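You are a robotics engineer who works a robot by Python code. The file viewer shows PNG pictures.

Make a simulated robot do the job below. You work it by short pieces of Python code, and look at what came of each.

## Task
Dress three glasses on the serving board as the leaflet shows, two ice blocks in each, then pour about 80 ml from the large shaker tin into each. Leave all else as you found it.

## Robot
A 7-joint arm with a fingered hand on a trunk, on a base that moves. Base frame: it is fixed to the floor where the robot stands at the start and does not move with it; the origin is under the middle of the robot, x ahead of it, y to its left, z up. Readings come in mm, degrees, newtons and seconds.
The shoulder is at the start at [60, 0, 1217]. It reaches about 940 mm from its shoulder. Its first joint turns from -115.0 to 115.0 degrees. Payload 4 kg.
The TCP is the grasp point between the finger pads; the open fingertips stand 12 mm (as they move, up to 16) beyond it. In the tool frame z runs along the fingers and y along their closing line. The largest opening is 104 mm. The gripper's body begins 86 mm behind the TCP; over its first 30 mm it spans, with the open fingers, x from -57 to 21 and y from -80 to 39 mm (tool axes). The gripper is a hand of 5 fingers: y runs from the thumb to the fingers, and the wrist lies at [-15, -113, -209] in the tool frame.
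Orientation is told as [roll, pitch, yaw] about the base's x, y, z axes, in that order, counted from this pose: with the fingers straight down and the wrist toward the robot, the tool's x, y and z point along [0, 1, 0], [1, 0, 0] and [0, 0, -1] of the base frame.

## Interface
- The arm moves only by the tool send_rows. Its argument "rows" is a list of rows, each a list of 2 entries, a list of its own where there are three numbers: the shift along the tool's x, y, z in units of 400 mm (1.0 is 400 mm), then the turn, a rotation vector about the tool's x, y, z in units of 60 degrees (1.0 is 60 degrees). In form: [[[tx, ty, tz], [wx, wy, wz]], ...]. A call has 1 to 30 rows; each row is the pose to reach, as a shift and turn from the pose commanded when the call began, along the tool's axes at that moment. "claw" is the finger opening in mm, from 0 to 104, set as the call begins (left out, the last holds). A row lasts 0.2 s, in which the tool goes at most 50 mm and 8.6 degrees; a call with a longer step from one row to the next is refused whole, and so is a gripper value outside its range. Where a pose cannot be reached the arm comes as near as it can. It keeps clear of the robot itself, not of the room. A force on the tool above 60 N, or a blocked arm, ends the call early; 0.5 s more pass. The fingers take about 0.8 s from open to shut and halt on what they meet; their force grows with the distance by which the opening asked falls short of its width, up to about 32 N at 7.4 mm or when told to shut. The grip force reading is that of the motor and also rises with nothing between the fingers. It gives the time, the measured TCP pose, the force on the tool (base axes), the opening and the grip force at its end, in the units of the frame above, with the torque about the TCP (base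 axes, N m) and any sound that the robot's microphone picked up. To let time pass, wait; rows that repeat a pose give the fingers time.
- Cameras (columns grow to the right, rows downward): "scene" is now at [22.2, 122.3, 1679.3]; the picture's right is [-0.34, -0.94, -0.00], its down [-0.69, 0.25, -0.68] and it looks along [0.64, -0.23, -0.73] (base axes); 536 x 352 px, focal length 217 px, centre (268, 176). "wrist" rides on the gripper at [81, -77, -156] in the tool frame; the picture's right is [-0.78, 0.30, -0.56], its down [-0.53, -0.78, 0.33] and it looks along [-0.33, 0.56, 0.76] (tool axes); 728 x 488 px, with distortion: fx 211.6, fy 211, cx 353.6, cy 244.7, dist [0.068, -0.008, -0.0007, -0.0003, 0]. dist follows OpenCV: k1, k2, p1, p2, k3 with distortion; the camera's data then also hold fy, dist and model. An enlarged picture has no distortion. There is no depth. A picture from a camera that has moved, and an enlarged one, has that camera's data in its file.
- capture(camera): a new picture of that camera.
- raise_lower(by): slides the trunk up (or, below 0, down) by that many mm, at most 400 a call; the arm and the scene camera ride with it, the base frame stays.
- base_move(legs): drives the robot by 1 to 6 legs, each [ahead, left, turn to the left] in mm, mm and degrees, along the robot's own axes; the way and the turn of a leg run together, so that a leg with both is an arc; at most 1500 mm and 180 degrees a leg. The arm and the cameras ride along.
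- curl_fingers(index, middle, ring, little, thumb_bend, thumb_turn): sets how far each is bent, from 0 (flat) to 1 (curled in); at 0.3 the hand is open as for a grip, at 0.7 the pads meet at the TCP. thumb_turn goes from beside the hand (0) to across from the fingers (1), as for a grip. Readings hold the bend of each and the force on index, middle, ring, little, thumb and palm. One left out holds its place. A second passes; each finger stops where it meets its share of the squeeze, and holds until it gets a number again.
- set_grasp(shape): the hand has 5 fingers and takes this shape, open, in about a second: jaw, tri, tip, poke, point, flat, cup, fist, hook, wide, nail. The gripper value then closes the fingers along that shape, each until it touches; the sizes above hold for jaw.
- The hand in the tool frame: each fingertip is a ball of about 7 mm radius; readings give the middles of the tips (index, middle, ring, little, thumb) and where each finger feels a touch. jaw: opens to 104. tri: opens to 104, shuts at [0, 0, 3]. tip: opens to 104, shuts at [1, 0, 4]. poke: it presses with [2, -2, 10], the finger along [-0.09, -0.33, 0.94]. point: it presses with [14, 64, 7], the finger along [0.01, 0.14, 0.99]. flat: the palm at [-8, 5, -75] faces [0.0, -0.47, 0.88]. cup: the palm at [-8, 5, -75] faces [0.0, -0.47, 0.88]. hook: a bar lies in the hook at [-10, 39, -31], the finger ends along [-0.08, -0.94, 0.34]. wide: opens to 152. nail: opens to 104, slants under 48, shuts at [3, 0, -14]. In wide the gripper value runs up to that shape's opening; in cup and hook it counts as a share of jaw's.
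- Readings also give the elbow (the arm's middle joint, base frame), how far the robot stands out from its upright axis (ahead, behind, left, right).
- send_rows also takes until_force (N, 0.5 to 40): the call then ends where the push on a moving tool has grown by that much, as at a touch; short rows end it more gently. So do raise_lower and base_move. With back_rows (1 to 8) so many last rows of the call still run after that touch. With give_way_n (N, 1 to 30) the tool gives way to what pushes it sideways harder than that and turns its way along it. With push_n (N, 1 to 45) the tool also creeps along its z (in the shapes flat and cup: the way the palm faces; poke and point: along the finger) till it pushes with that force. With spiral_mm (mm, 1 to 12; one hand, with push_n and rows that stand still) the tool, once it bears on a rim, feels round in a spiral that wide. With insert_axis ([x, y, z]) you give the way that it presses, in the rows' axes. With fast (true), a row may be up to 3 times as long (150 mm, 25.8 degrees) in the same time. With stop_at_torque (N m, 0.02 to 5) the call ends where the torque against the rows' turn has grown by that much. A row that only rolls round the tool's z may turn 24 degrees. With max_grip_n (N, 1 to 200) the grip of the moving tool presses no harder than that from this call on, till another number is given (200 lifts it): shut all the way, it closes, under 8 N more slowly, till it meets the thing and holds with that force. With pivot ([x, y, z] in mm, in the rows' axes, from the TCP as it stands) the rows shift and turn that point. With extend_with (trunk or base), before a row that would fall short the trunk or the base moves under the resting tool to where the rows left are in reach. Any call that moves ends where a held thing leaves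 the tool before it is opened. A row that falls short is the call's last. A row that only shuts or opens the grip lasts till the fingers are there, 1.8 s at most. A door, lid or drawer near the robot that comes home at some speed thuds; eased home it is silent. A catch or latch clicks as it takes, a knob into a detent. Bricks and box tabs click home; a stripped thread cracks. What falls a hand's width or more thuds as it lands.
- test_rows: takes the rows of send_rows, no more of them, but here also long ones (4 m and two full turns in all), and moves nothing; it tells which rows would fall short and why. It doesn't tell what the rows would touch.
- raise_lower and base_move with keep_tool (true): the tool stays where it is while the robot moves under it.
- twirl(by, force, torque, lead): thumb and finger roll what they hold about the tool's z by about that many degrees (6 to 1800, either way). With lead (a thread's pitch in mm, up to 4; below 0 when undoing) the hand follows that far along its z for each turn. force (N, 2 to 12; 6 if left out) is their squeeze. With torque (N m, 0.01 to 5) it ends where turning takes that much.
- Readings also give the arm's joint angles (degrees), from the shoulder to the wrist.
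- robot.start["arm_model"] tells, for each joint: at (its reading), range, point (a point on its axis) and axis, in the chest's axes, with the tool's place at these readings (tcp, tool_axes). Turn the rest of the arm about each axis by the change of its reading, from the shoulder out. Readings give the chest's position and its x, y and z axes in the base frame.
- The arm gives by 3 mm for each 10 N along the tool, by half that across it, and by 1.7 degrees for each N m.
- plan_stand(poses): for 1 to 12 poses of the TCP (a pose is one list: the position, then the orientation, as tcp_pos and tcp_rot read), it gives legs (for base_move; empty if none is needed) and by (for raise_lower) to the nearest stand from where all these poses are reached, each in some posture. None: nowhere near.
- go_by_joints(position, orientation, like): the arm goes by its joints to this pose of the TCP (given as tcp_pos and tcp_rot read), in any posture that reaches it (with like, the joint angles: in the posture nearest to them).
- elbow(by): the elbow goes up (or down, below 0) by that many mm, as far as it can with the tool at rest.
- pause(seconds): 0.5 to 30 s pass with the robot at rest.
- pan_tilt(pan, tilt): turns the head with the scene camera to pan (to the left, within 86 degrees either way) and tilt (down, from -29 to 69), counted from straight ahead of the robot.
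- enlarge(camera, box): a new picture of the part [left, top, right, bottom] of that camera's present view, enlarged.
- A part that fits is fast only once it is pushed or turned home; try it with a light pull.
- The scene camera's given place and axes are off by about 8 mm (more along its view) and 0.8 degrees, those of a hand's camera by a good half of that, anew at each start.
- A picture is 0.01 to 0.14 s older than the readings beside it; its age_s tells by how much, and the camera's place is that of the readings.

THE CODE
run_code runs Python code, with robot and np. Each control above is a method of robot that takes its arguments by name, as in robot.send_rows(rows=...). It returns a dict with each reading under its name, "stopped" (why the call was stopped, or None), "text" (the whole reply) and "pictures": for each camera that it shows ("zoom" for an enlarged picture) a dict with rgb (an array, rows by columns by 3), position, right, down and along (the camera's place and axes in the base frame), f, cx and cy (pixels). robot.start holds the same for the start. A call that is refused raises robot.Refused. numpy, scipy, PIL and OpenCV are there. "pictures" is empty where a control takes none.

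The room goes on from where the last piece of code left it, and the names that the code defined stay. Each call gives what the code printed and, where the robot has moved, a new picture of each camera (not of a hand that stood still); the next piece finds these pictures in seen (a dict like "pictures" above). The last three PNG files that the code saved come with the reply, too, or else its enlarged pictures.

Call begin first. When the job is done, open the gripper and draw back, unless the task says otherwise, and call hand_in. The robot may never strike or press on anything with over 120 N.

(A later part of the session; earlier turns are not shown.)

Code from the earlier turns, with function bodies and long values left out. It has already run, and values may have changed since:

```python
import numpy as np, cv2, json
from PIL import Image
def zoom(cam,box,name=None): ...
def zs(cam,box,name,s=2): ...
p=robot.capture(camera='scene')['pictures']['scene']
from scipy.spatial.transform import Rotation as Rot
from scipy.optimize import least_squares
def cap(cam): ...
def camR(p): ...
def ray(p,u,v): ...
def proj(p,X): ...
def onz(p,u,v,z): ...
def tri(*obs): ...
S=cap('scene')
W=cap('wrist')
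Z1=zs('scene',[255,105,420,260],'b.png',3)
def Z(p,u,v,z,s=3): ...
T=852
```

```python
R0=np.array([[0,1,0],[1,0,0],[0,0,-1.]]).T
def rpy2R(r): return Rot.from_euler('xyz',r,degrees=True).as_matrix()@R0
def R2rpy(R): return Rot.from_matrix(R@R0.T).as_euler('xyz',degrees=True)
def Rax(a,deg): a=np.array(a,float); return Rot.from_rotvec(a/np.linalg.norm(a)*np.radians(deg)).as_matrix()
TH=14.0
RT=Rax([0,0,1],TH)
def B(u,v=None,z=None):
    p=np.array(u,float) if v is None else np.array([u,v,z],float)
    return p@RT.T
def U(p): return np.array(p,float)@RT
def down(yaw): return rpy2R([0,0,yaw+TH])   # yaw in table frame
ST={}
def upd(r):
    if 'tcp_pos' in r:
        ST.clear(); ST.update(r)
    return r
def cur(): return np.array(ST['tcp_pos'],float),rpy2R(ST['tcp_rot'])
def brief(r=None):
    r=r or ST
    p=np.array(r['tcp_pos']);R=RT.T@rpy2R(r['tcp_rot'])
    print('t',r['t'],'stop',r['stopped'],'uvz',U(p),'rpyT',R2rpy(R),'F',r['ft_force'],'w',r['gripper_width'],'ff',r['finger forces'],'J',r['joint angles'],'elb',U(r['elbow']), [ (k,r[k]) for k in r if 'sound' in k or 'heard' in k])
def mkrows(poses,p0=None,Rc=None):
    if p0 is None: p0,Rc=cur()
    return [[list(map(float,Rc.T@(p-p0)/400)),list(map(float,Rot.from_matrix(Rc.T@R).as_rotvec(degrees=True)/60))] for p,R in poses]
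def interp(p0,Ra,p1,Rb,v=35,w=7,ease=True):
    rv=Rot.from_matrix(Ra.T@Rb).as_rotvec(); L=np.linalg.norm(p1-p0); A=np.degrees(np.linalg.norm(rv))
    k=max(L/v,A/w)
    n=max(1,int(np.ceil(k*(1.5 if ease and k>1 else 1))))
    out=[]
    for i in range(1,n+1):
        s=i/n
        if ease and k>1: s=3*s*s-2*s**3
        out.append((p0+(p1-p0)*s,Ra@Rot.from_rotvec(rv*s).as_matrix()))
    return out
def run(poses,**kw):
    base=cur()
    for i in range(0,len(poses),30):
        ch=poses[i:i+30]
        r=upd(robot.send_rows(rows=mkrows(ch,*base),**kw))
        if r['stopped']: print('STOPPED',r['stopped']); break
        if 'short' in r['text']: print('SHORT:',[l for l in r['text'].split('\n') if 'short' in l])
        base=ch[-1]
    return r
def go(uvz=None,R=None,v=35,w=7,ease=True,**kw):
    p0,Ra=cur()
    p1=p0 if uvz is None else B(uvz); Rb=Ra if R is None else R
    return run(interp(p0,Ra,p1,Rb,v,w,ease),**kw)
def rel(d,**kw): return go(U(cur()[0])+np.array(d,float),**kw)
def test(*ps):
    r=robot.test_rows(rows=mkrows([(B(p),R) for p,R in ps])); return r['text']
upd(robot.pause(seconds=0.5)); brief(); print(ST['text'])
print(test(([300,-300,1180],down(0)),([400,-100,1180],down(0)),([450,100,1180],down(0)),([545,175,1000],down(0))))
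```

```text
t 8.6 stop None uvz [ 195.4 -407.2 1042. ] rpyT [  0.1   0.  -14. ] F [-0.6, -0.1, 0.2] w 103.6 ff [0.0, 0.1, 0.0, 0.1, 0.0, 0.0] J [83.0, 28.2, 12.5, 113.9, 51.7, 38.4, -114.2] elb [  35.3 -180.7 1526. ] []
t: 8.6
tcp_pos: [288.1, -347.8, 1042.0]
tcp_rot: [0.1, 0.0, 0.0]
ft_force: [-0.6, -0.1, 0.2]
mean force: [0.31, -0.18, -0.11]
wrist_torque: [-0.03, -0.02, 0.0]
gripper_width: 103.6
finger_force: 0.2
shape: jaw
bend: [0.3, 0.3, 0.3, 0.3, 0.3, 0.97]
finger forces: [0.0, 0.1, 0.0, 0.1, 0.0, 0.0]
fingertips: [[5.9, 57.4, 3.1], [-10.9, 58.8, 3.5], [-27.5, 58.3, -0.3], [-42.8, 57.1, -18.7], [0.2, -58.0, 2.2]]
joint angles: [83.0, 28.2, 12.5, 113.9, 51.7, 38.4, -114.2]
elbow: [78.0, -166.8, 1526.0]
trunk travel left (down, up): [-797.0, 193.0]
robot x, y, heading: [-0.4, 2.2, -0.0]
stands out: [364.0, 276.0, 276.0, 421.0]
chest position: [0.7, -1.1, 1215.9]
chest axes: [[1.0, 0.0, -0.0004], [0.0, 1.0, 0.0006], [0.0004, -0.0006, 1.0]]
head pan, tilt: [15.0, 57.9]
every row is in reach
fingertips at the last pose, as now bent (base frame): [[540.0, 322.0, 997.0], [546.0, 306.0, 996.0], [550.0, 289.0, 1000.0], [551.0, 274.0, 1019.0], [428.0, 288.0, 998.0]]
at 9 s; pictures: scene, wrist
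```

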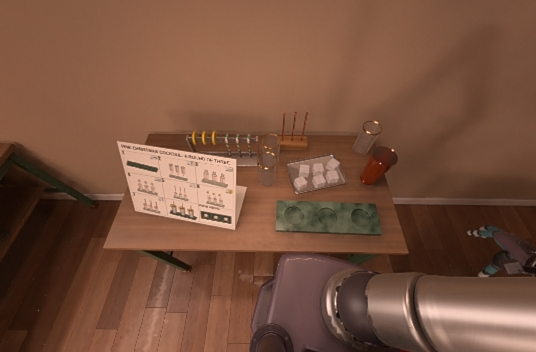

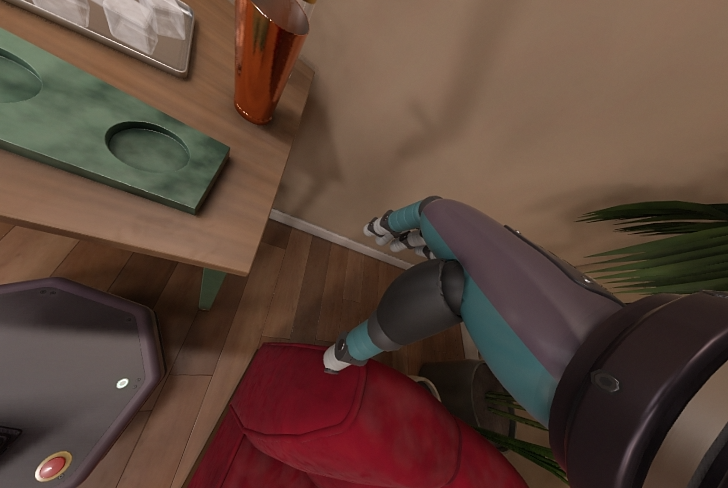

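```python
V=[]
def snap(name=None):
    p=cap('wrist'); p['tcp']=cur(); V.append(p)
    if name: Image.fromarray(p['rgb']).resize((1456,976),Image.LANCZOS).save(name)
    return p
go([250,-400,1110],down(0)); brief()
go([440,-280,1110],down(0)); brief(); snap('a.png')
go([440,-120,1100],down(0)); brief(); snap('b.png')
go([440,40,1100],down(0)); brief(); snap('c.png')
```

```text
t 10.6 stop None uvz [ 249.6 -399.4 1110.2] rpyT [ 0.1  0.1 -0.1] F [-0.8, 0.4, -1.2] w 103.6 ff [0.1, 0.0, 0.0, 0.1, 0.1, 0.0] J [75.8, 23.1, 13.3, 106.3, 41.4, 50.8, -104.7] elb [  59.6 -150.6 1539.8] []
t 13.1 stop None uvz [ 440.6 -279.6 1109.4] rpyT [ 0.   0.2 -0.1] F [-0.5, 1.0, 1.3] w 103.6 ff [0.1, 0.0, 0.0, 0.0, 0.1, 0.0] J [49.1, 21.3, 20.1, 110.0, 40.4, 29.1, -78.1] elb [ 114.6 -130.5 1545.3] []
t 15.6 stop None uvz [ 438.4 -117.8 1098.9] rpyT [-0.2 -0.3  0.3] F [-0.6, 0.3, -0.7] w 103.6 ff [0.0, 0.1, 0.0, 0.1, 0.0, 0.0] J [38.0, 9.3, 29.6, 128.6, 48.8, 13.1, -69.4] elb [  95.7  -58.1 1563.1] []
t 17.6 stop None uvz [ 440.1   38.  1100.2] rpyT [ 0.1 -0.1 -0.3] F [-0.2, 0.5, -0.1] w 103.6 ff [0.0, 0.1, 0.0, 0.1, 0.0, 0.1] J [-32.0, 4.9, -10.6, 132.0, -31.8, 7.3, 38.4] elb [  86.4   -5.7 1565.2] []
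at 18 s; pictures: scene, wrist, a.png, b.png, c.png
```

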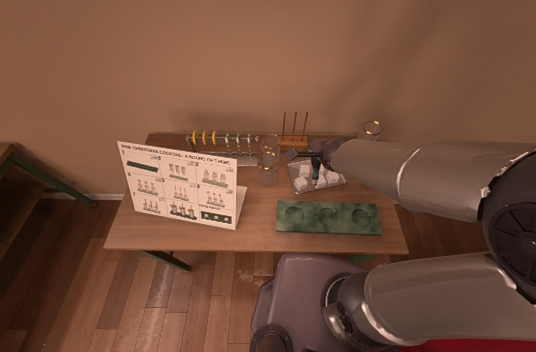

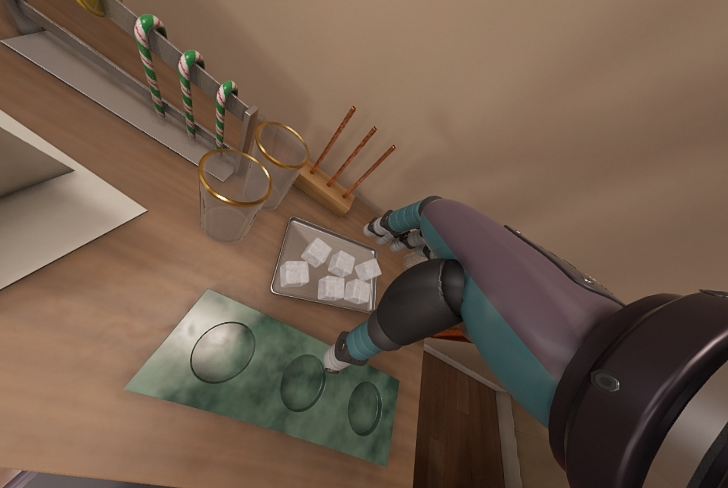

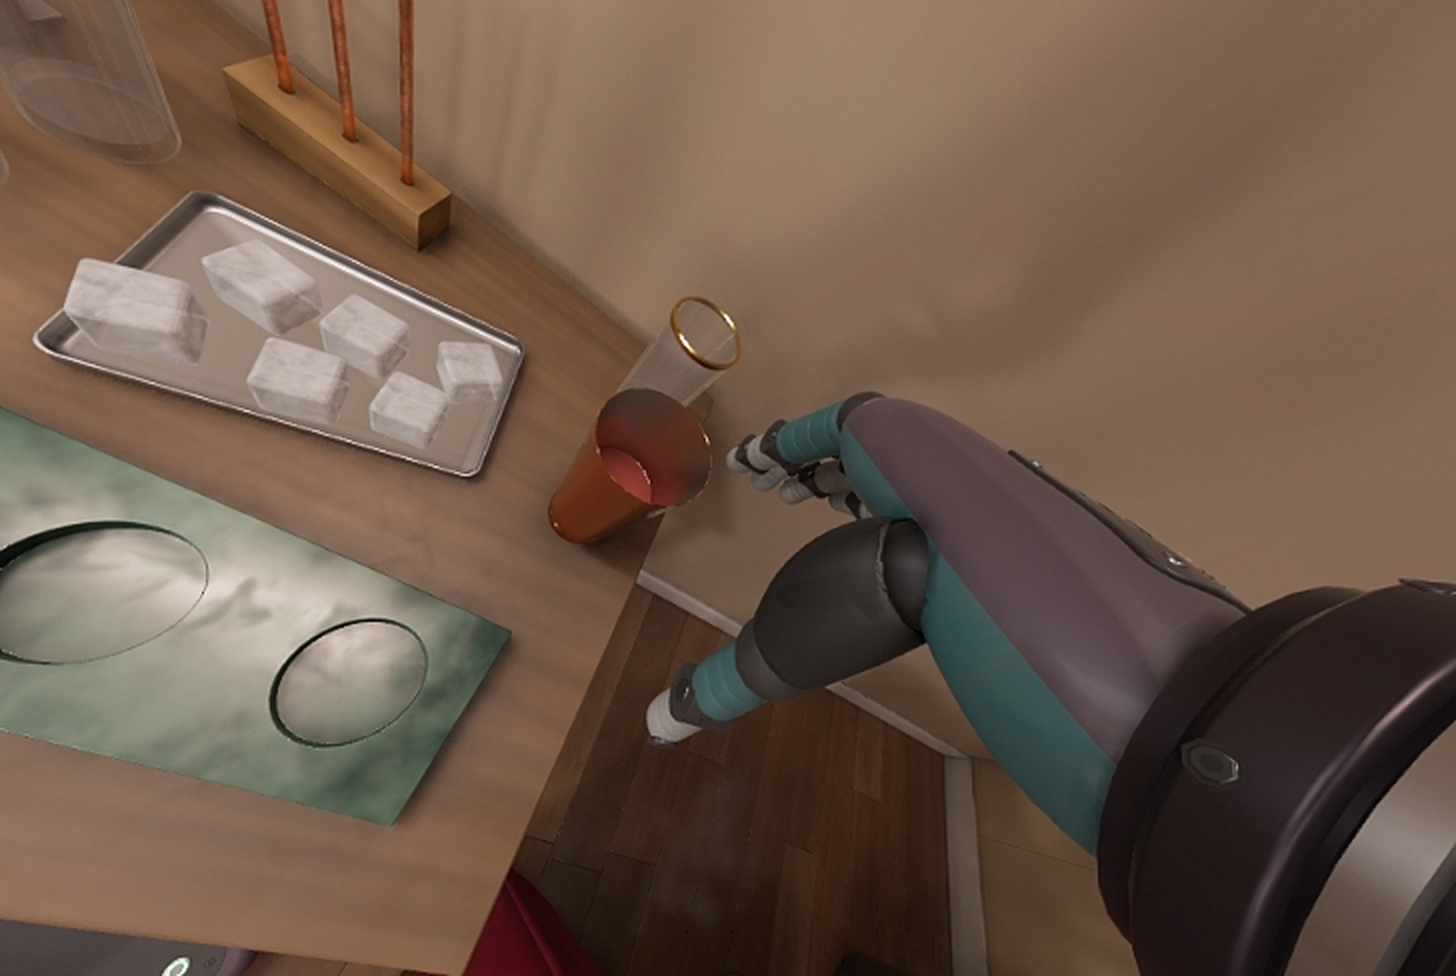

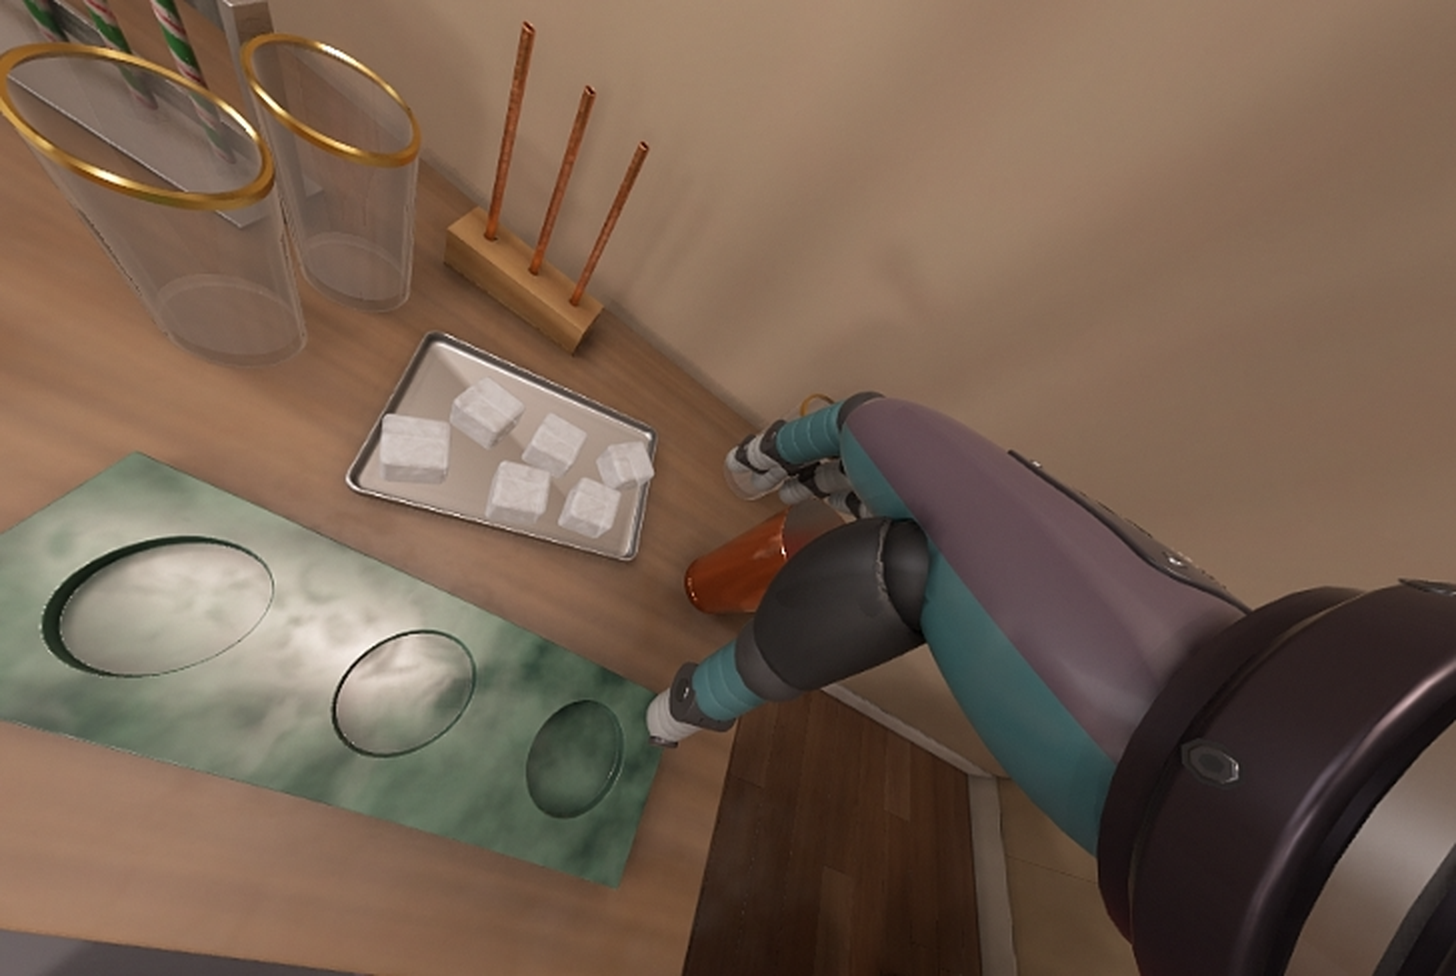

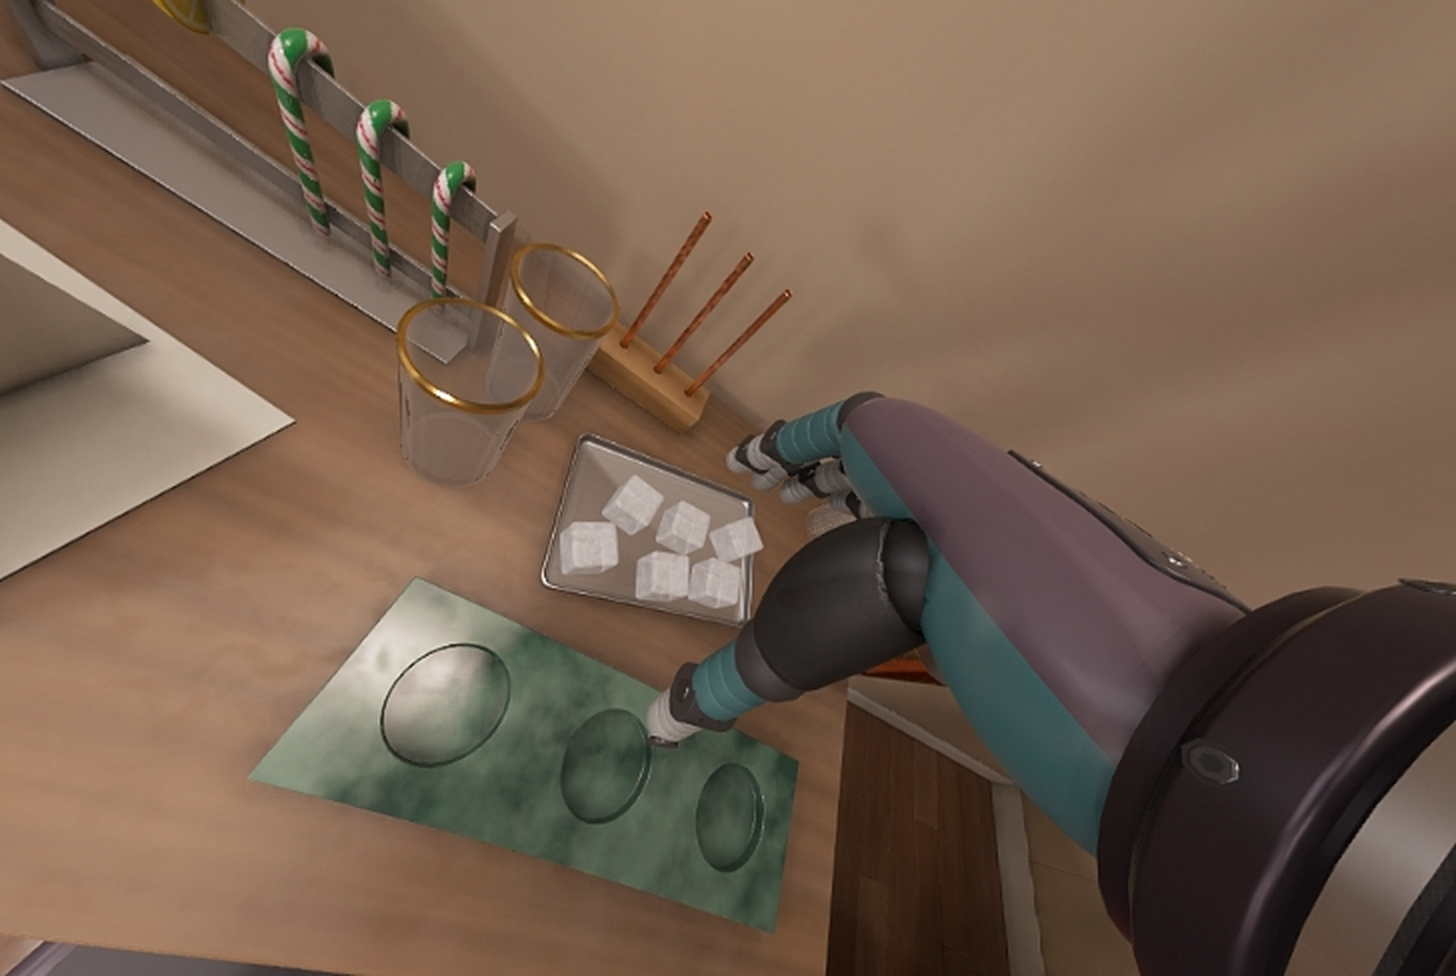

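```python
def tilt(yaw,ru=0,rv=0): # extra rotations about table u and v axes
    return Rax(B(0,1,0),rv)@Rax(B(1,0,0),ru)@down(yaw)
views=[([520,-40,1110],tilt(50)),([500,-120,1100],tilt(90)),([540,-150,1120],tilt(40,20,10)),([450,-150,1080],tilt(-40)),([420,-60,1100],tilt(-70)),([520,-60,1120],tilt(-10,15,25)),([400,-130,1040],tilt(10,10,-10))]
print(test(*views))
for p,R in views:
    go(p,R); upd(robot.pause(seconds=0.5)); brief(); snap()
def sheet(ims,cols,name):
    h,w=ims[0].shape[:2]; rows=(len(ims)+cols-1)//cols
    o=np.zeros((rows*h,cols*w,3),np.uint8)
    for i,m in enumerate(ims): o[i//cols*h:(i//cols+1)*h,i%cols*w:(i%cols+1)*w]=m
    Image.fromarray(o).save(name)
sheet([v['rgb'] for v in V[3:9]],2,'a.png')
```

```text
every row is in reach
fingertips at the last pose, as now bent (base frame): [[470.0, 0.0, 1051.0], [478.0, -15.0, 1048.0], [485.0, -31.0, 1049.0], [487.0, -49.0, 1065.0], [368.0, -53.0, 1028.0]]
t 20.8 stop None uvz [ 521.1  -38.9 1111.3] rpyT [-0.1  0.1 50. ] F [0.1, 0.9, -0.1] w 103.6 ff [0.0, 0.0, 0.0, 0.0, 0.1, 0.0] J [36.7, 30.0, 43.2, 104.3, 21.4, 37.7, -80.1] elb [ 170.7 -152.6 1520.4] []
t 23.4 stop None uvz [ 501.9 -120.7 1101.3] rpyT [ 0.3 -0.2 89.9] F [-0.4, -0.6, -0.1] w 103.6 ff [0.0, 0.1, 0.1, 0.1, 0.1, 0.0] J [40.7, 45.2, 44.9, 85.0, 5.6, 71.5, -108.7] elb [ 202.1 -216.7 1462.6] []
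t 27.6 stop None uvz [ 535.5 -150.8 1118.9] rpyT [21.6 -4.9 37.5] F [-1.0, 0.0, -0.5] w 103.6 ff [0.0, 0.0, 0.0, 0.0, 0.0, 0.0] J [43.8, 44.8, 37.3, 83.4, 24.4, 61.3, -72.7] elb [ 189.2 -224.2 1465.7] []
t 32.9 stop None uvz [ 451.9 -147.4 1079.4] rpyT [  0.    0.  -39.9] F [0.5, -0.1, 0.2] w 103.6 ff [0.0, 0.1, 0.0, 0.0, 0.1, 0.0] J [-48.0, 20.7, -53.7, 126.8, 5.5, 6.6, 21.8] elb [ 160.4   54.1 1544.4] []
t 35.3 stop None uvz [ 419.7  -62.1 1101.4] rpyT [ -0.1  -0.2 -69.9] F [-0.7, -0.1, 0.3] w 103.8 ff [0.0, 0.0, 0.0, 0.0, 0.0, 0.0] J [-91.0, 43.6, -85.7, 124.6, 15.7, 36.1, 57.6] elb [ 113.8  220.2 1469.1] []
t 39.1 stop None uvz [ 520.2  -60.9 1118.2] rpyT [ 10.3  27.3 -10.8] F [0.1, -0.4, 0.0] w 103.8 ff [0.1, 0.1, 0.1, 0.1, 0.0, 0.1] J [-28.4, 30.0, -35.7, 95.0, 32.6, 54.6, -17.8] elb [ 225.5   29.7 1517.1] []
t 42.2 stop None uvz [ 400.5 -129.1 1040.9] rpyT [  8.1 -11.7   9.9] F [-0.1, -0.1, 0.9] w 103.8 ff [0.1, 0.0, 0.0, 0.1, 0.0, 0.0] J [13.1, 23.4, -17.4, 134.3, 98.2, 48.5, -137.2] elb [ 181.   -76.7 1536.6] []
at 42 s; pictures: scene, wrist, a.png
```

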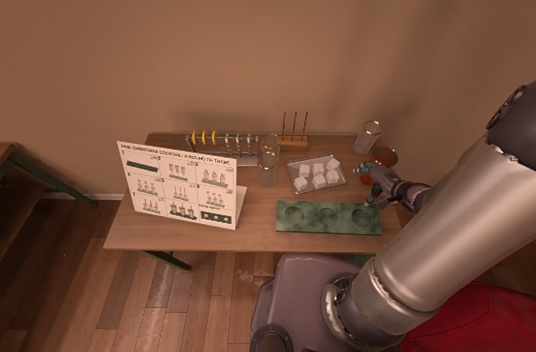

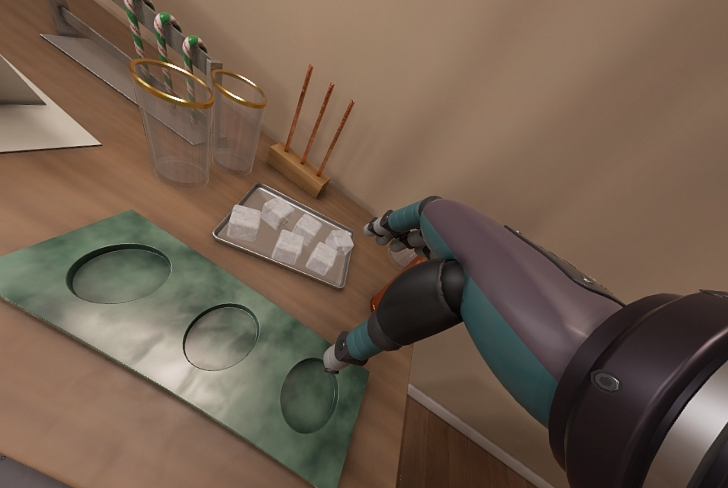

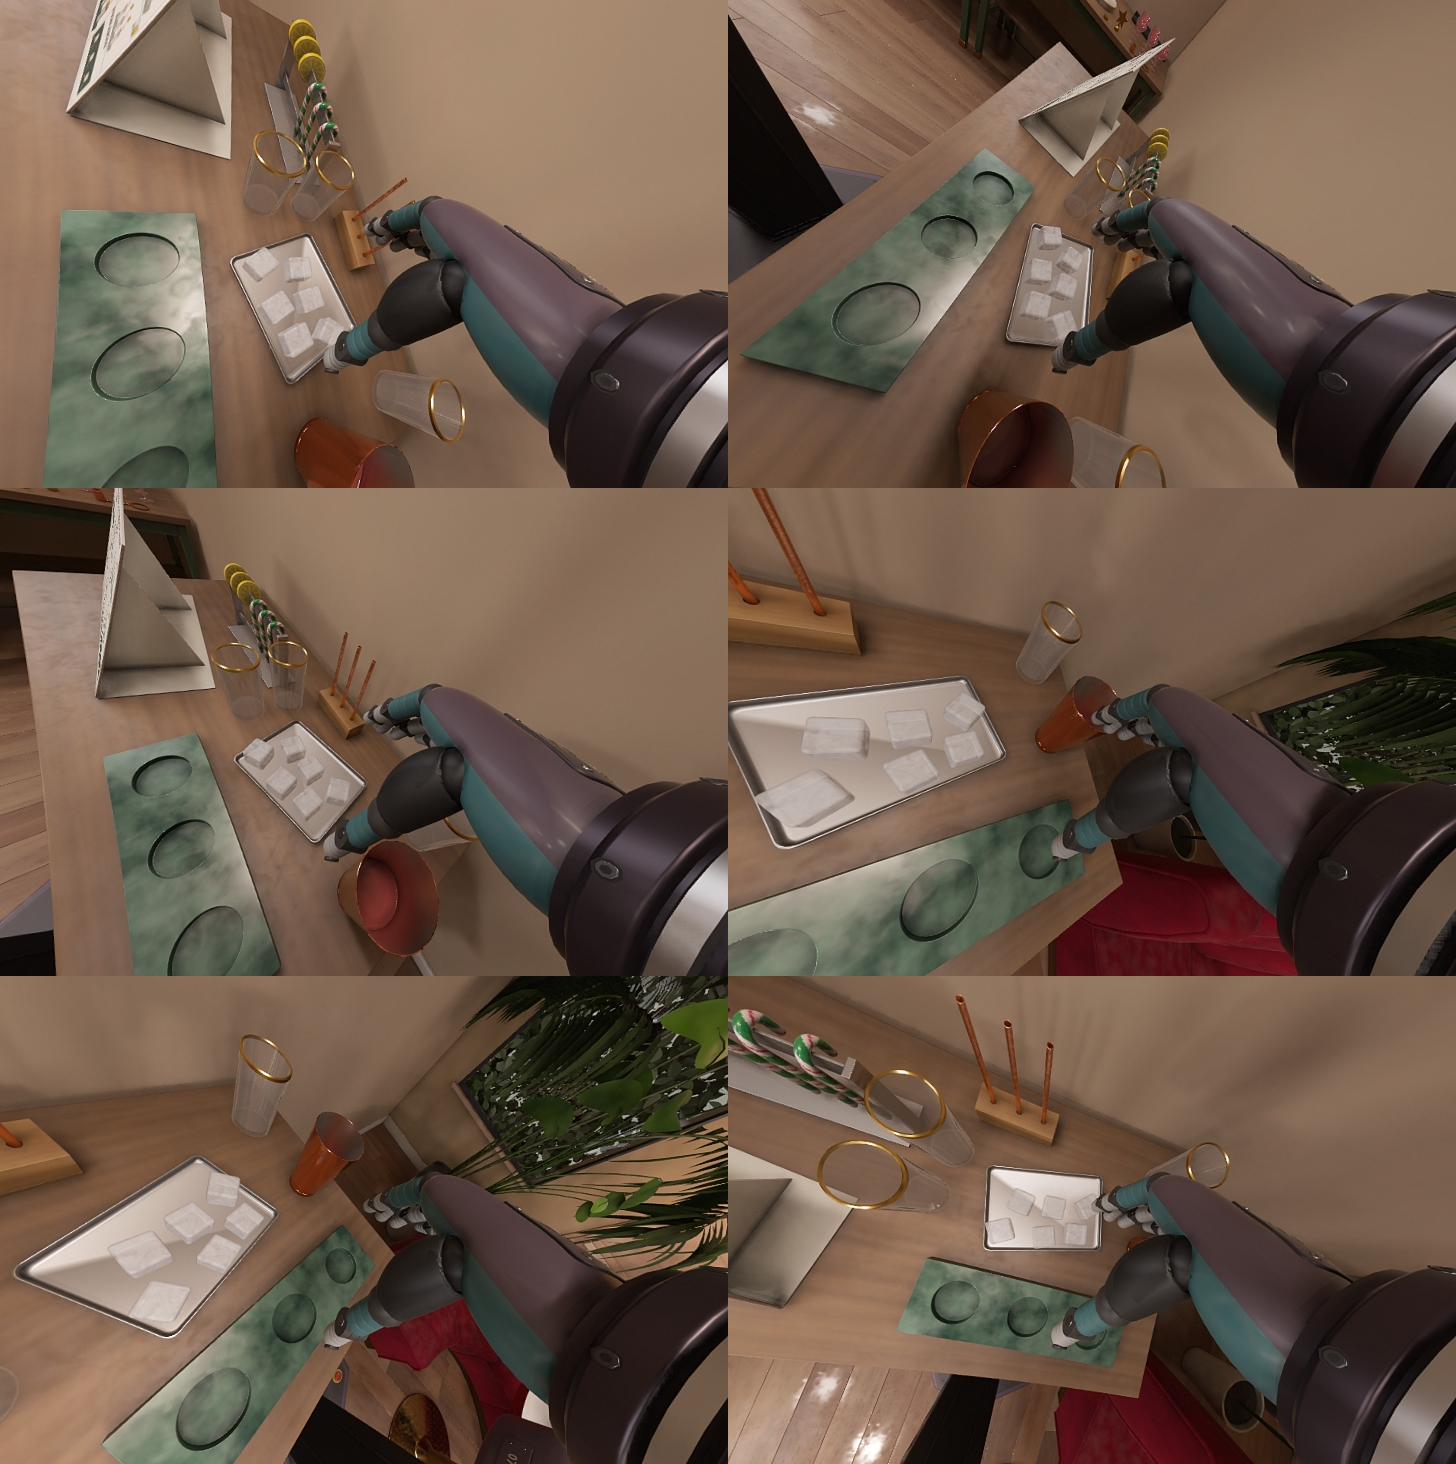

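```python
def ortho(p,z,u0,u1,v0,v1,s=2):
    # picture: up = +u, right = -v
    us=u1-(np.arange(int((u1-u0)*s))+.5)/s; vs=v1-(np.arange(int((v1-v0)*s))+.5)/s
    UU,VV=np.meshgrid(us,vs,indexing='ij')
    X=B(np.stack([UU,VV,np.full_like(UU,z)],-1).reshape(-1,3))
    m=fproj(p,X).reshape(UU.shape+(2,)).astype(np.float32)
    return cv2.remap(p['rgb'],m[...,0],m[...,1],cv2.INTER_CUBIC),m
def fproj(p,X):
    c=(np.atleast_2d(X)-np.array(p['position']))@camR(p); zz=np.where(c[:,2]>1,c[:,2],1e-3)
    x=c[:,0]/zz;y=c[:,1]/zz
    if p.get('dist') is not None:
        k1,k2,p1,p2,k3=p['dist']; r2=x*x+y*y; bad=r2>5; r2=np.minimum(r2,5); g=1+k1*r2+k2*r2**2
        x,y=x*g+2*p1*x*y+p2*(r2+2*x*x),y*g+p1*(r2+2*y*y)+2*p2*x*y
        x=np.where(bad,-9,x)
        return np.c_[x*p['f']+p['cx'],y*p['fy']+p['cy']]
    return np.c_[x*p['f']+p['cx'],y*p['f']+p['cy']]
handmask=np.full((488,728),255,np.uint8)
cv2.fillPoly(handmask,[np.array([(355,215),(430,188),(520,215),(640,285),(728,285),(728,488),(545,488),(540,425),(490,390),(455,335),(345,380),(315,380),(318,340),(370,300),(395,265),(355,245)])],0)
sift=cv2.SIFT_create(contrastThreshold=0.012)
FE=[]
for p in V:
    im,m=ortho(p,870,230,820,-350,450,1.5)
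    mk=cv2.remap(handmask,m[...,0],m[...,1],cv2.INTER_NEAREST); mk=cv2.erode(mk,np.ones((15,15),np.uint8))
    k,d=sift.detectAndCompute(cv2.cvtColor(im,cv2.COLOR_RGB2GRAY),mk)
    pts=np.array([q.pt for q in k],np.float32)
    px=cv2.remap(m,pts[None,:,0],pts[None,:,1],cv2.INTER_LINEAR)[0]
    FE.append((pts,px,d,np.array([q.size for q in k])))
M=[]
for i in range(len(V)):
  for j in range(i+1,len(V)):
    for a,b in cv2.BFMatcher().knnMatch(FE[i][2],FE[j][2],k=2):
        if a.distance<0.7*b.distance and np.linalg.norm(FE[i][0][a.queryIdx]-FE[j][0][a.trainIdx])<45 and FE[i][3][a.queryIdx]<25:
            M.append((i,j,*FE[i][1][a.queryIdx],*FE[j][1][a.trainIdx]))
M=np.array(M);print(len(M),[int(((M[:,0]==i)|(M[:,1]==i)).sum()) for i in range(len(V))])
def corr(p,x):
    q=dict(p);R=camR(p); q['position']=np.array(p['position'])+R@x[:3]
    R2=R@Rot.from_rotvec(np.radians(x[3:6])).as_matrix(); q['right'],q['down'],q['along']=R2.T; return q
K=np.array([[211.6,0,353.6],[0,211,244.7],[0,0,1]]);D=np.array(V[0]['dist'],float)
def und(px): 
    n=cv2.undistortPointsIter(np.array(px,float)[:,None],K,D,None,None,(3,50,1e-9))[:,0]; d=np.c_[n,np.ones(len(n))]; return d/np.linalg.norm(d,axis=1)[:,None]
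d1=und(M[:,2:4]);d2=und(M[:,4:6]);I=M[:,0].astype(int);J=M[:,1].astype(int)
def res(x,full=False):
    Q=[corr(p,x) for p in V];Rs=np.array([camR(q) for q in Q]);Ps=np.array([q['position'] for q in Q])
    a=np.einsum('nij,nj->ni',Rs[I],d1);b=np.einsum('nij,nj->ni',Rs[J],d2);n=np.cross(a,b);nn=np.linalg.norm(n,axis=1)
    w=Ps[J]-Ps[I]; e=np.sum(w*n,1)/nn
    if full:
        t=np.sum(np.cross(w,b)*n,1)/nn**2; return e,Ps[I]+a*t[:,None]
    return np.r_[e,x[:3]/4*.5,x[3:]/.5*.5]
print('before',np.median(abs(res(np.zeros(6)))))
s=least_squares(res,np.zeros(6),loss='cauchy',f_scale=0.7); XW=s.x
print(np.round(s.x,2).tolist(),np.median(abs(s.fun)))
e,X=res(XW,True);X=U(X)
bd=(X[:,0]>320)&(X[:,0]<420)&(abs(X[:,1]+60)<190)&(abs(e)<1); print('board z',np.percentile(X[bd,2],[10,25,50,75,90]))
print([round(np.median(abs(e[(I==i)|(J==i)])),2) for i in range(len(V))])
```

```text
737 [122, 160, 62, 209, 167, 203, 185, 113, 125, 128]
before 1.9850968519598198
[-3.38, 0.68, 8.28, -0.19, -0.3, 0.02] 0.9856437267163538
board z [842.4 851.9 861.2 865.4 871.4]
[np.float64(0.9), np.float64(1.03), np.float64(1.48), np.float64(0.85), np.float64(0.76), np.float64(0.97), np.float64(0.8), np.float64(1.0), np.float64(1.11), np.float64(2.14)]
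at 42 s; pictures: none, as the robot has not moved
```

```python
def res2(y,full=False):
    x=y[:6];pv=y[6:].reshape(-1,6)
    Q=[corr(p,x+pv[i]) for i,p in enumerate(V)];Rs=np.array([camR(q) for q in Q]);Ps=np.array([q['position'] for q in Q])
    a=np.einsum('nij,nj->ni',Rs[I],d1);b=np.einsum('nij,nj->ni',Rs[J],d2);n=np.cross(a,b);nn=np.linalg.norm(n,axis=1)
    w=Ps[J]-Ps[I]; e=np.sum(w*n,1)/nn
    if full:
        t=np.sum(np.cross(w,b)*n,1)/nn**2; return e,Ps[I]+a*t[:,None]
    return np.r_[e,x[:3]/4*.5,x[3:]/.5*.5,(pv/np.array([.7,.7,.7,.15,.15,.15])*.5).ravel()]
s=least_squares(res2,np.r_[XW,np.zeros(6*len(V))],loss='cauchy',f_scale=0.7)
print(np.round(s.x[:6],2).tolist(),np.median(abs(s.fun[:len(M)])));print(np.round(s.x[6:].reshape(-1,6),2).tolist())
for p in V:
    t,R=p['tcp']; print((R.T@(np.array(p['position'])-t)).round(2).tolist(),(R.T@np.array(p['along'])).round(4).tolist(),p['age_s'])
sheet([ortho(corr(p,XW),865,280,700,-300,200,1)[0] for p in V],4,'a.png')
```

```text
[-4.84, 1.78, 12.04, -0.18, -0.26, 0.16] 0.5306473027444161
[[-0.34, -0.34, -0.12, -0.06, -0.19, 0.04], [-1.52, 0.39, 1.78, 0.12, 0.03, -0.04], [2.87, 4.12, 2.78, 0.48, -0.01, -0.07], [-0.07, 0.62, -0.57, -0.08, 0.01, -0.04], [0.76, -0.31, -0.42, -0.03, 0.1, 0.12], [-0.54, -0.08, 0.17, -0.19, -0.02, 0.08], [0.23, -0.02, -0.51, 0.02, -0.07, -0.09], [-0.43, -0.0, -0.05, -0.09, -0.01, -0.02], [0.34, 0.21, 0.55, 0.07, 0.12, 0.01], [0.22, -1.32, 0.11, 0.08, -0.03, 0.04]]
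[81.63, -76.87, -156.23] [-0.3339, 0.5571, 0.7604] 0.022
[80.31, -76.71, -157.29] [-0.3332, 0.5558, 0.7616] 0.02
[81.43, -77.62, -156.19] [-0.3349, 0.5555, 0.7611] 0.035
[80.46, -78.37, -155.5] [-0.3356, 0.5562, 0.7602] 0.04
[81.31, -79.57, -154.66] [-0.3346, 0.556, 0.7608] 0.041
[80.54, -75.13, -157.04] [-0.3327, 0.5562, 0.7616] 0.021
[82.1, -75.66, -155.7] [-0.3345, 0.5555, 0.7612] 0.024
[81.6, -75.78, -155.41] [-0.3333, 0.5559, 0.7615] 0.049
[82.86, -77.75, -156.67] [-0.3346, 0.5548, 0.7617] 0.029
[79.65, -76.95, -154.85] [-0.3332, 0.5561, 0.7614] 0.027
at 42 s; pictures: a.png
```

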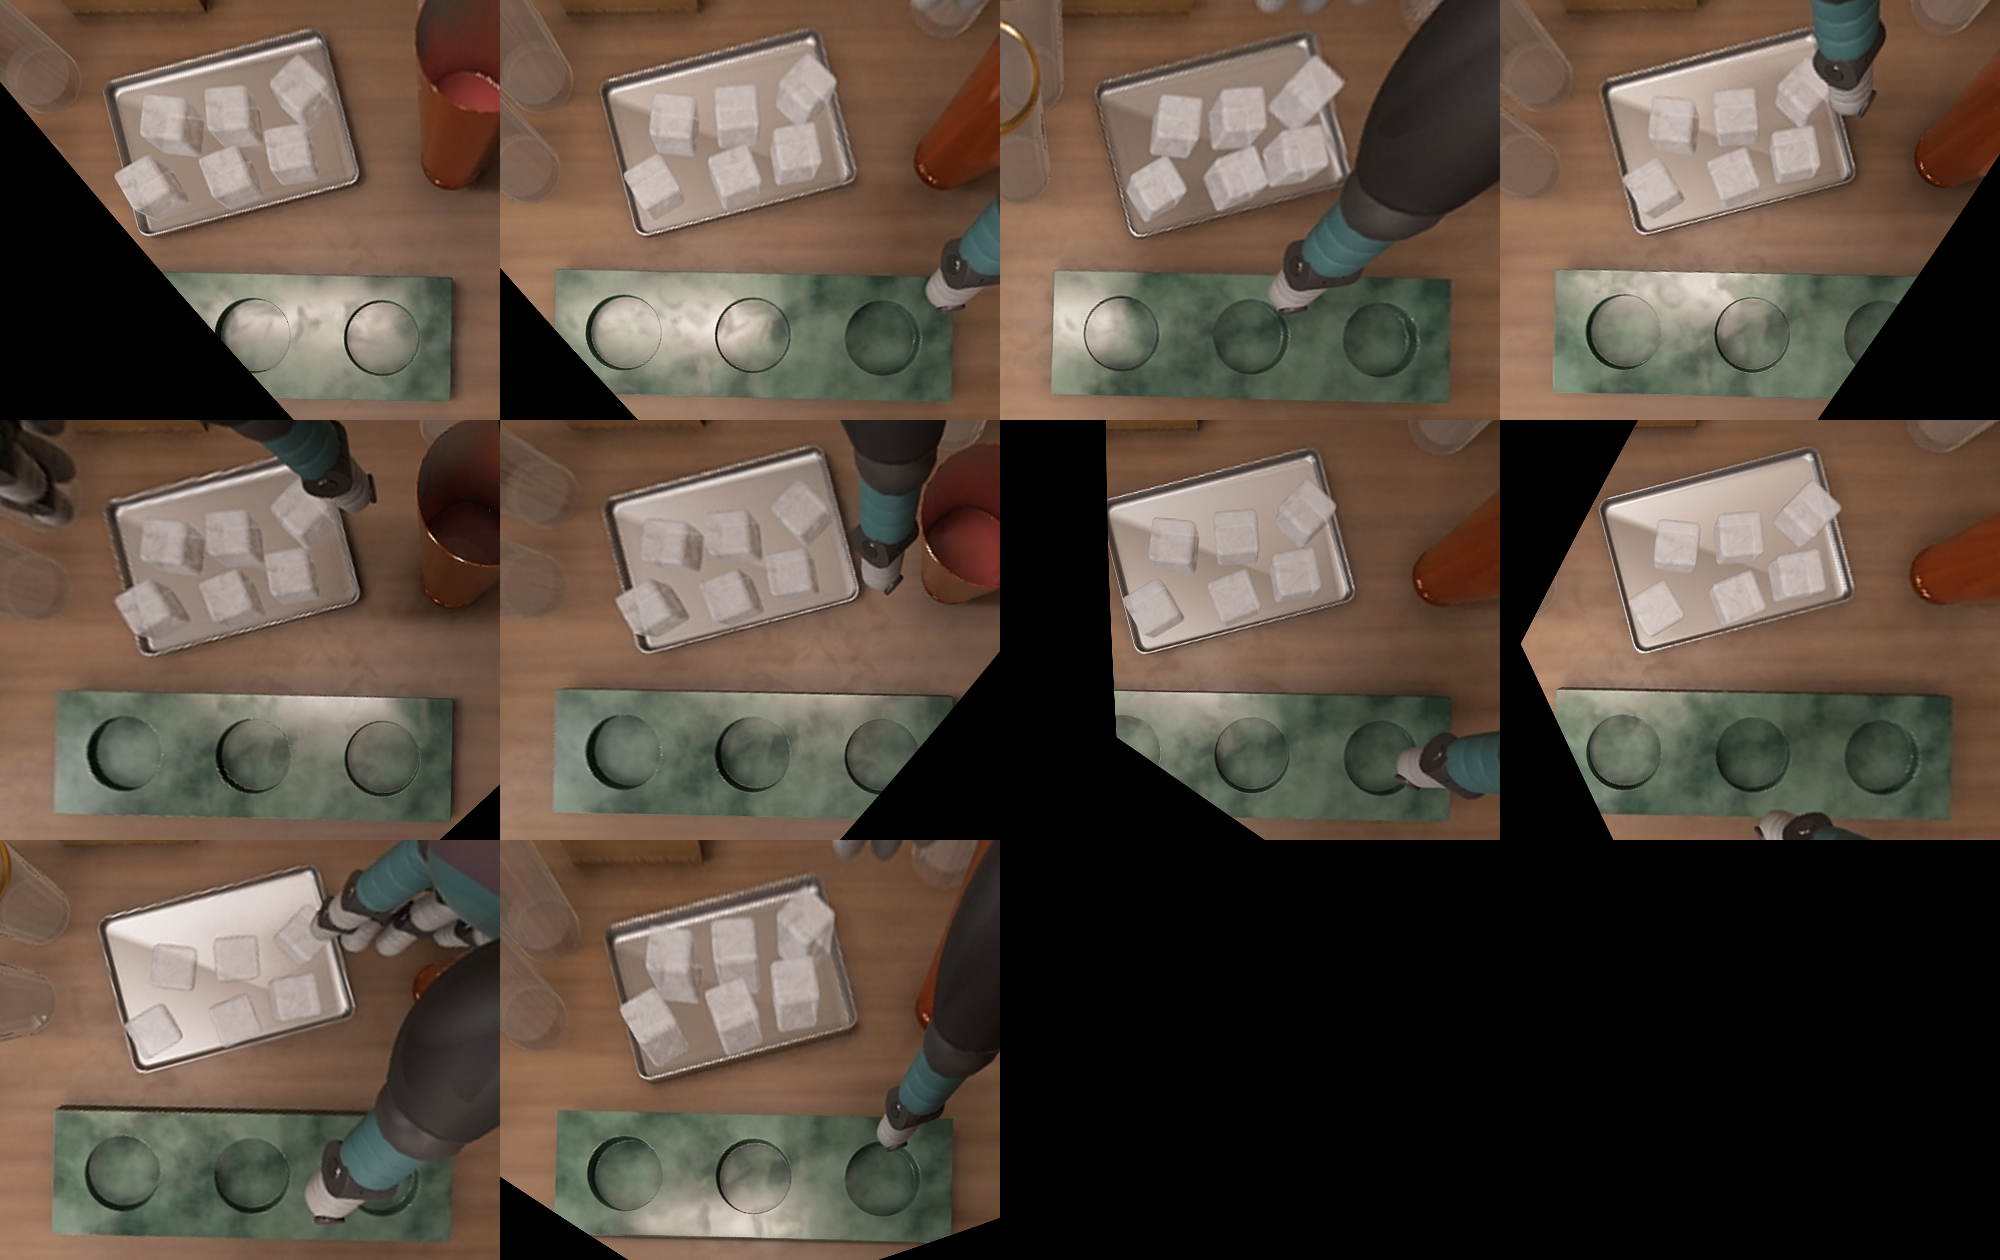

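```python
cp=np.mean([p['tcp'][1].T@(np.array(p['position'])-p['tcp'][0]) for p in V],0)
cR=Rot.from_matrix([p['tcp'][1].T@camR(p) for p in V]).mean().as_matrix()
def fromtcp(p):
    q=dict(p);t,R=p['tcp'];q['position']=t+R@cp;q['right'],q['down'],q['along']=(R@cR).T;return q
V0=list(V)
for name,VV in (('given',V0),('tcp',[fromtcp(p) for p in V0])):
    V=VV
    keep=(I>2)&(J>2)
    f=lambda x:np.r_[res(x)[:len(M)][keep],res(x)[len(M):]]
    s=least_squares(f,np.zeros(6),loss='cauchy',f_scale=0.7)
    print(name,np.round(s.x,2).tolist(),np.median(abs(s.fun)))
V=V0
for i in range(4):
    r=upd(robot.pause(seconds=1)); p=cap('wrist'); print(r['tcp_pos'],r['tcp_rot'],p['position'],r['chest position'],r['mean force'])
```

```text
given [-0.57, -0.07, 7.41, -0.31, -0.55, 0.27] 0.830361179722329
tcp [-5.89, 4.56, 11.78, 0.12, -0.5, -0.12] 0.801740055832209
[419.9, -28.3, 1040.9] [8.1, -11.7, 23.9] [ 297.4  -20.3 1186.5] [0.7, 0.3, 1217.0] [0.07, -0.06, 0.13]
[419.9, -28.3, 1040.9] [8.1, -11.7, 23.9] [ 297.4  -20.3 1186.5] [0.7, 0.3, 1217.0] [0.09, -0.07, -0.06]
[419.9, -28.3, 1040.9] [8.1, -11.7, 23.9] [ 297.4  -20.3 1186.5] [0.7, 0.3, 1217.0] [0.03, 0.28, 0.15]
[419.9, -28.3, 1040.9] [8.1, -11.7, 23.9] [ 297.4  -20.3 1186.5] [0.7, 0.3, 1217.0] [-0.01, 0.13, -0.03]
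at 46 s; pictures: scene, wrist
```

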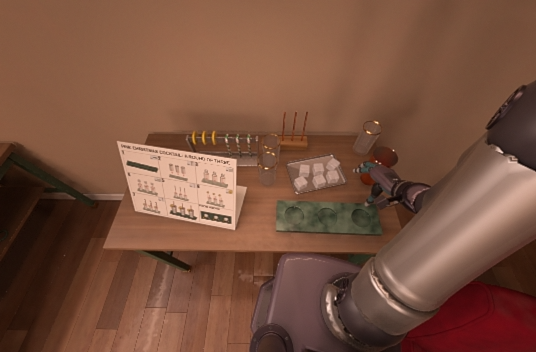

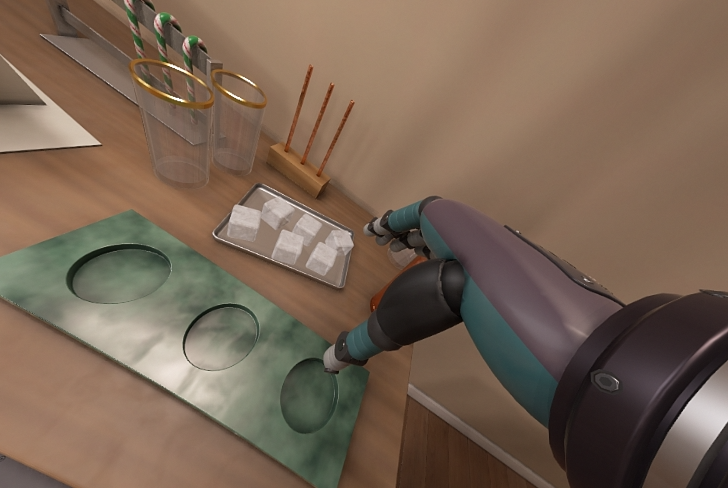

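```python
def toolcam(p,x):
    # camera pose in the tool frame for a wrist picture (also enlarged): only the intrinsics are used
    q=dict(p); q['position']=cp; q['right'],q['down'],q['along']=cR.T; return corr(q,x)
z=zoom('wrist',[300,190,480,390]); print({k:v for k,v in z.items() if k!='rgb'},z['rgb'].shape); print(V[-1]['along'].tolist(),z['along'].tolist())
def circ3(c,r,n=(0,0,1),k=60):
    n=np.array(n,float);n/=np.linalg.norm(n);a=np.cross(n,[1,0,0] if abs(n[0])<.9 else [0,1,0]);a/=np.linalg.norm(a);b=np.cross(n,a)
    t=np.linspace(0,2*np.pi,k);return np.array(c)+r*(np.outer(np.cos(t),a)+np.outer(np.sin(t),b))
def draw(im,px,col,s=1,closed=False):
    cv2.polylines(im,[np.round(((np.array(px)+.5)*s-.5)*16).astype(np.int32)],closed,col,1,cv2.LINE_AA,4)
def up(p,s=2): return cv2.resize(p['rgb'],None,fx=s,fy=s,interpolation=cv2.INTER_CUBIC)
def tipsview(z,xs):
    im=up(z,2)
    for x,col in xs:
        q=toolcam(z,np.array(x))
        for t in ST['fingertips']:
            t=np.array(t);draw(im,fproj(q,circ3(t,7,t-q['position'])),col,2)
    return im
xs=[(np.zeros(6),(255,0,0)),([-3.4,.7,8.3,-.19,-.3,.02],(0,255,0))]
Image.fromarray(tipsview(z,xs)).save('a.png')
upd(robot.send_rows(rows=[[[0,0,0],[0,0,0]]]*5,claw=20))
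z2=zoom('wrist',[300,190,480,390]);Image.fromarray(tipsview(z2,xs)).save('b.png');print(ST['fingertips'])
```

```text
{'position': array([ 297.4,  -20.3, 1186.5]), 'right': array([ 0.5, -0.7,  0.5]), 'down': array([-0.4, -0.7, -0.6]), 'along': array([ 0.7,  0.1, -0.7]), 'f': 523.7, 'cx': 277.1, 'cy': 134.7, 'age_s': 0.024} (485, 728, 3)
[0.7365, 0.0829, -0.6713] [0.7365, 0.083, -0.6713]
[[5.9, 16.4, 3.5], [-11.3, 17.1, 4.4], [-26.9, 16.9, -0.2], [-43.4, 20.1, -12.1], [0.0, -17.8, 3.4]]
at 49 s; pictures: scene, wrist, a.png, b.png
```

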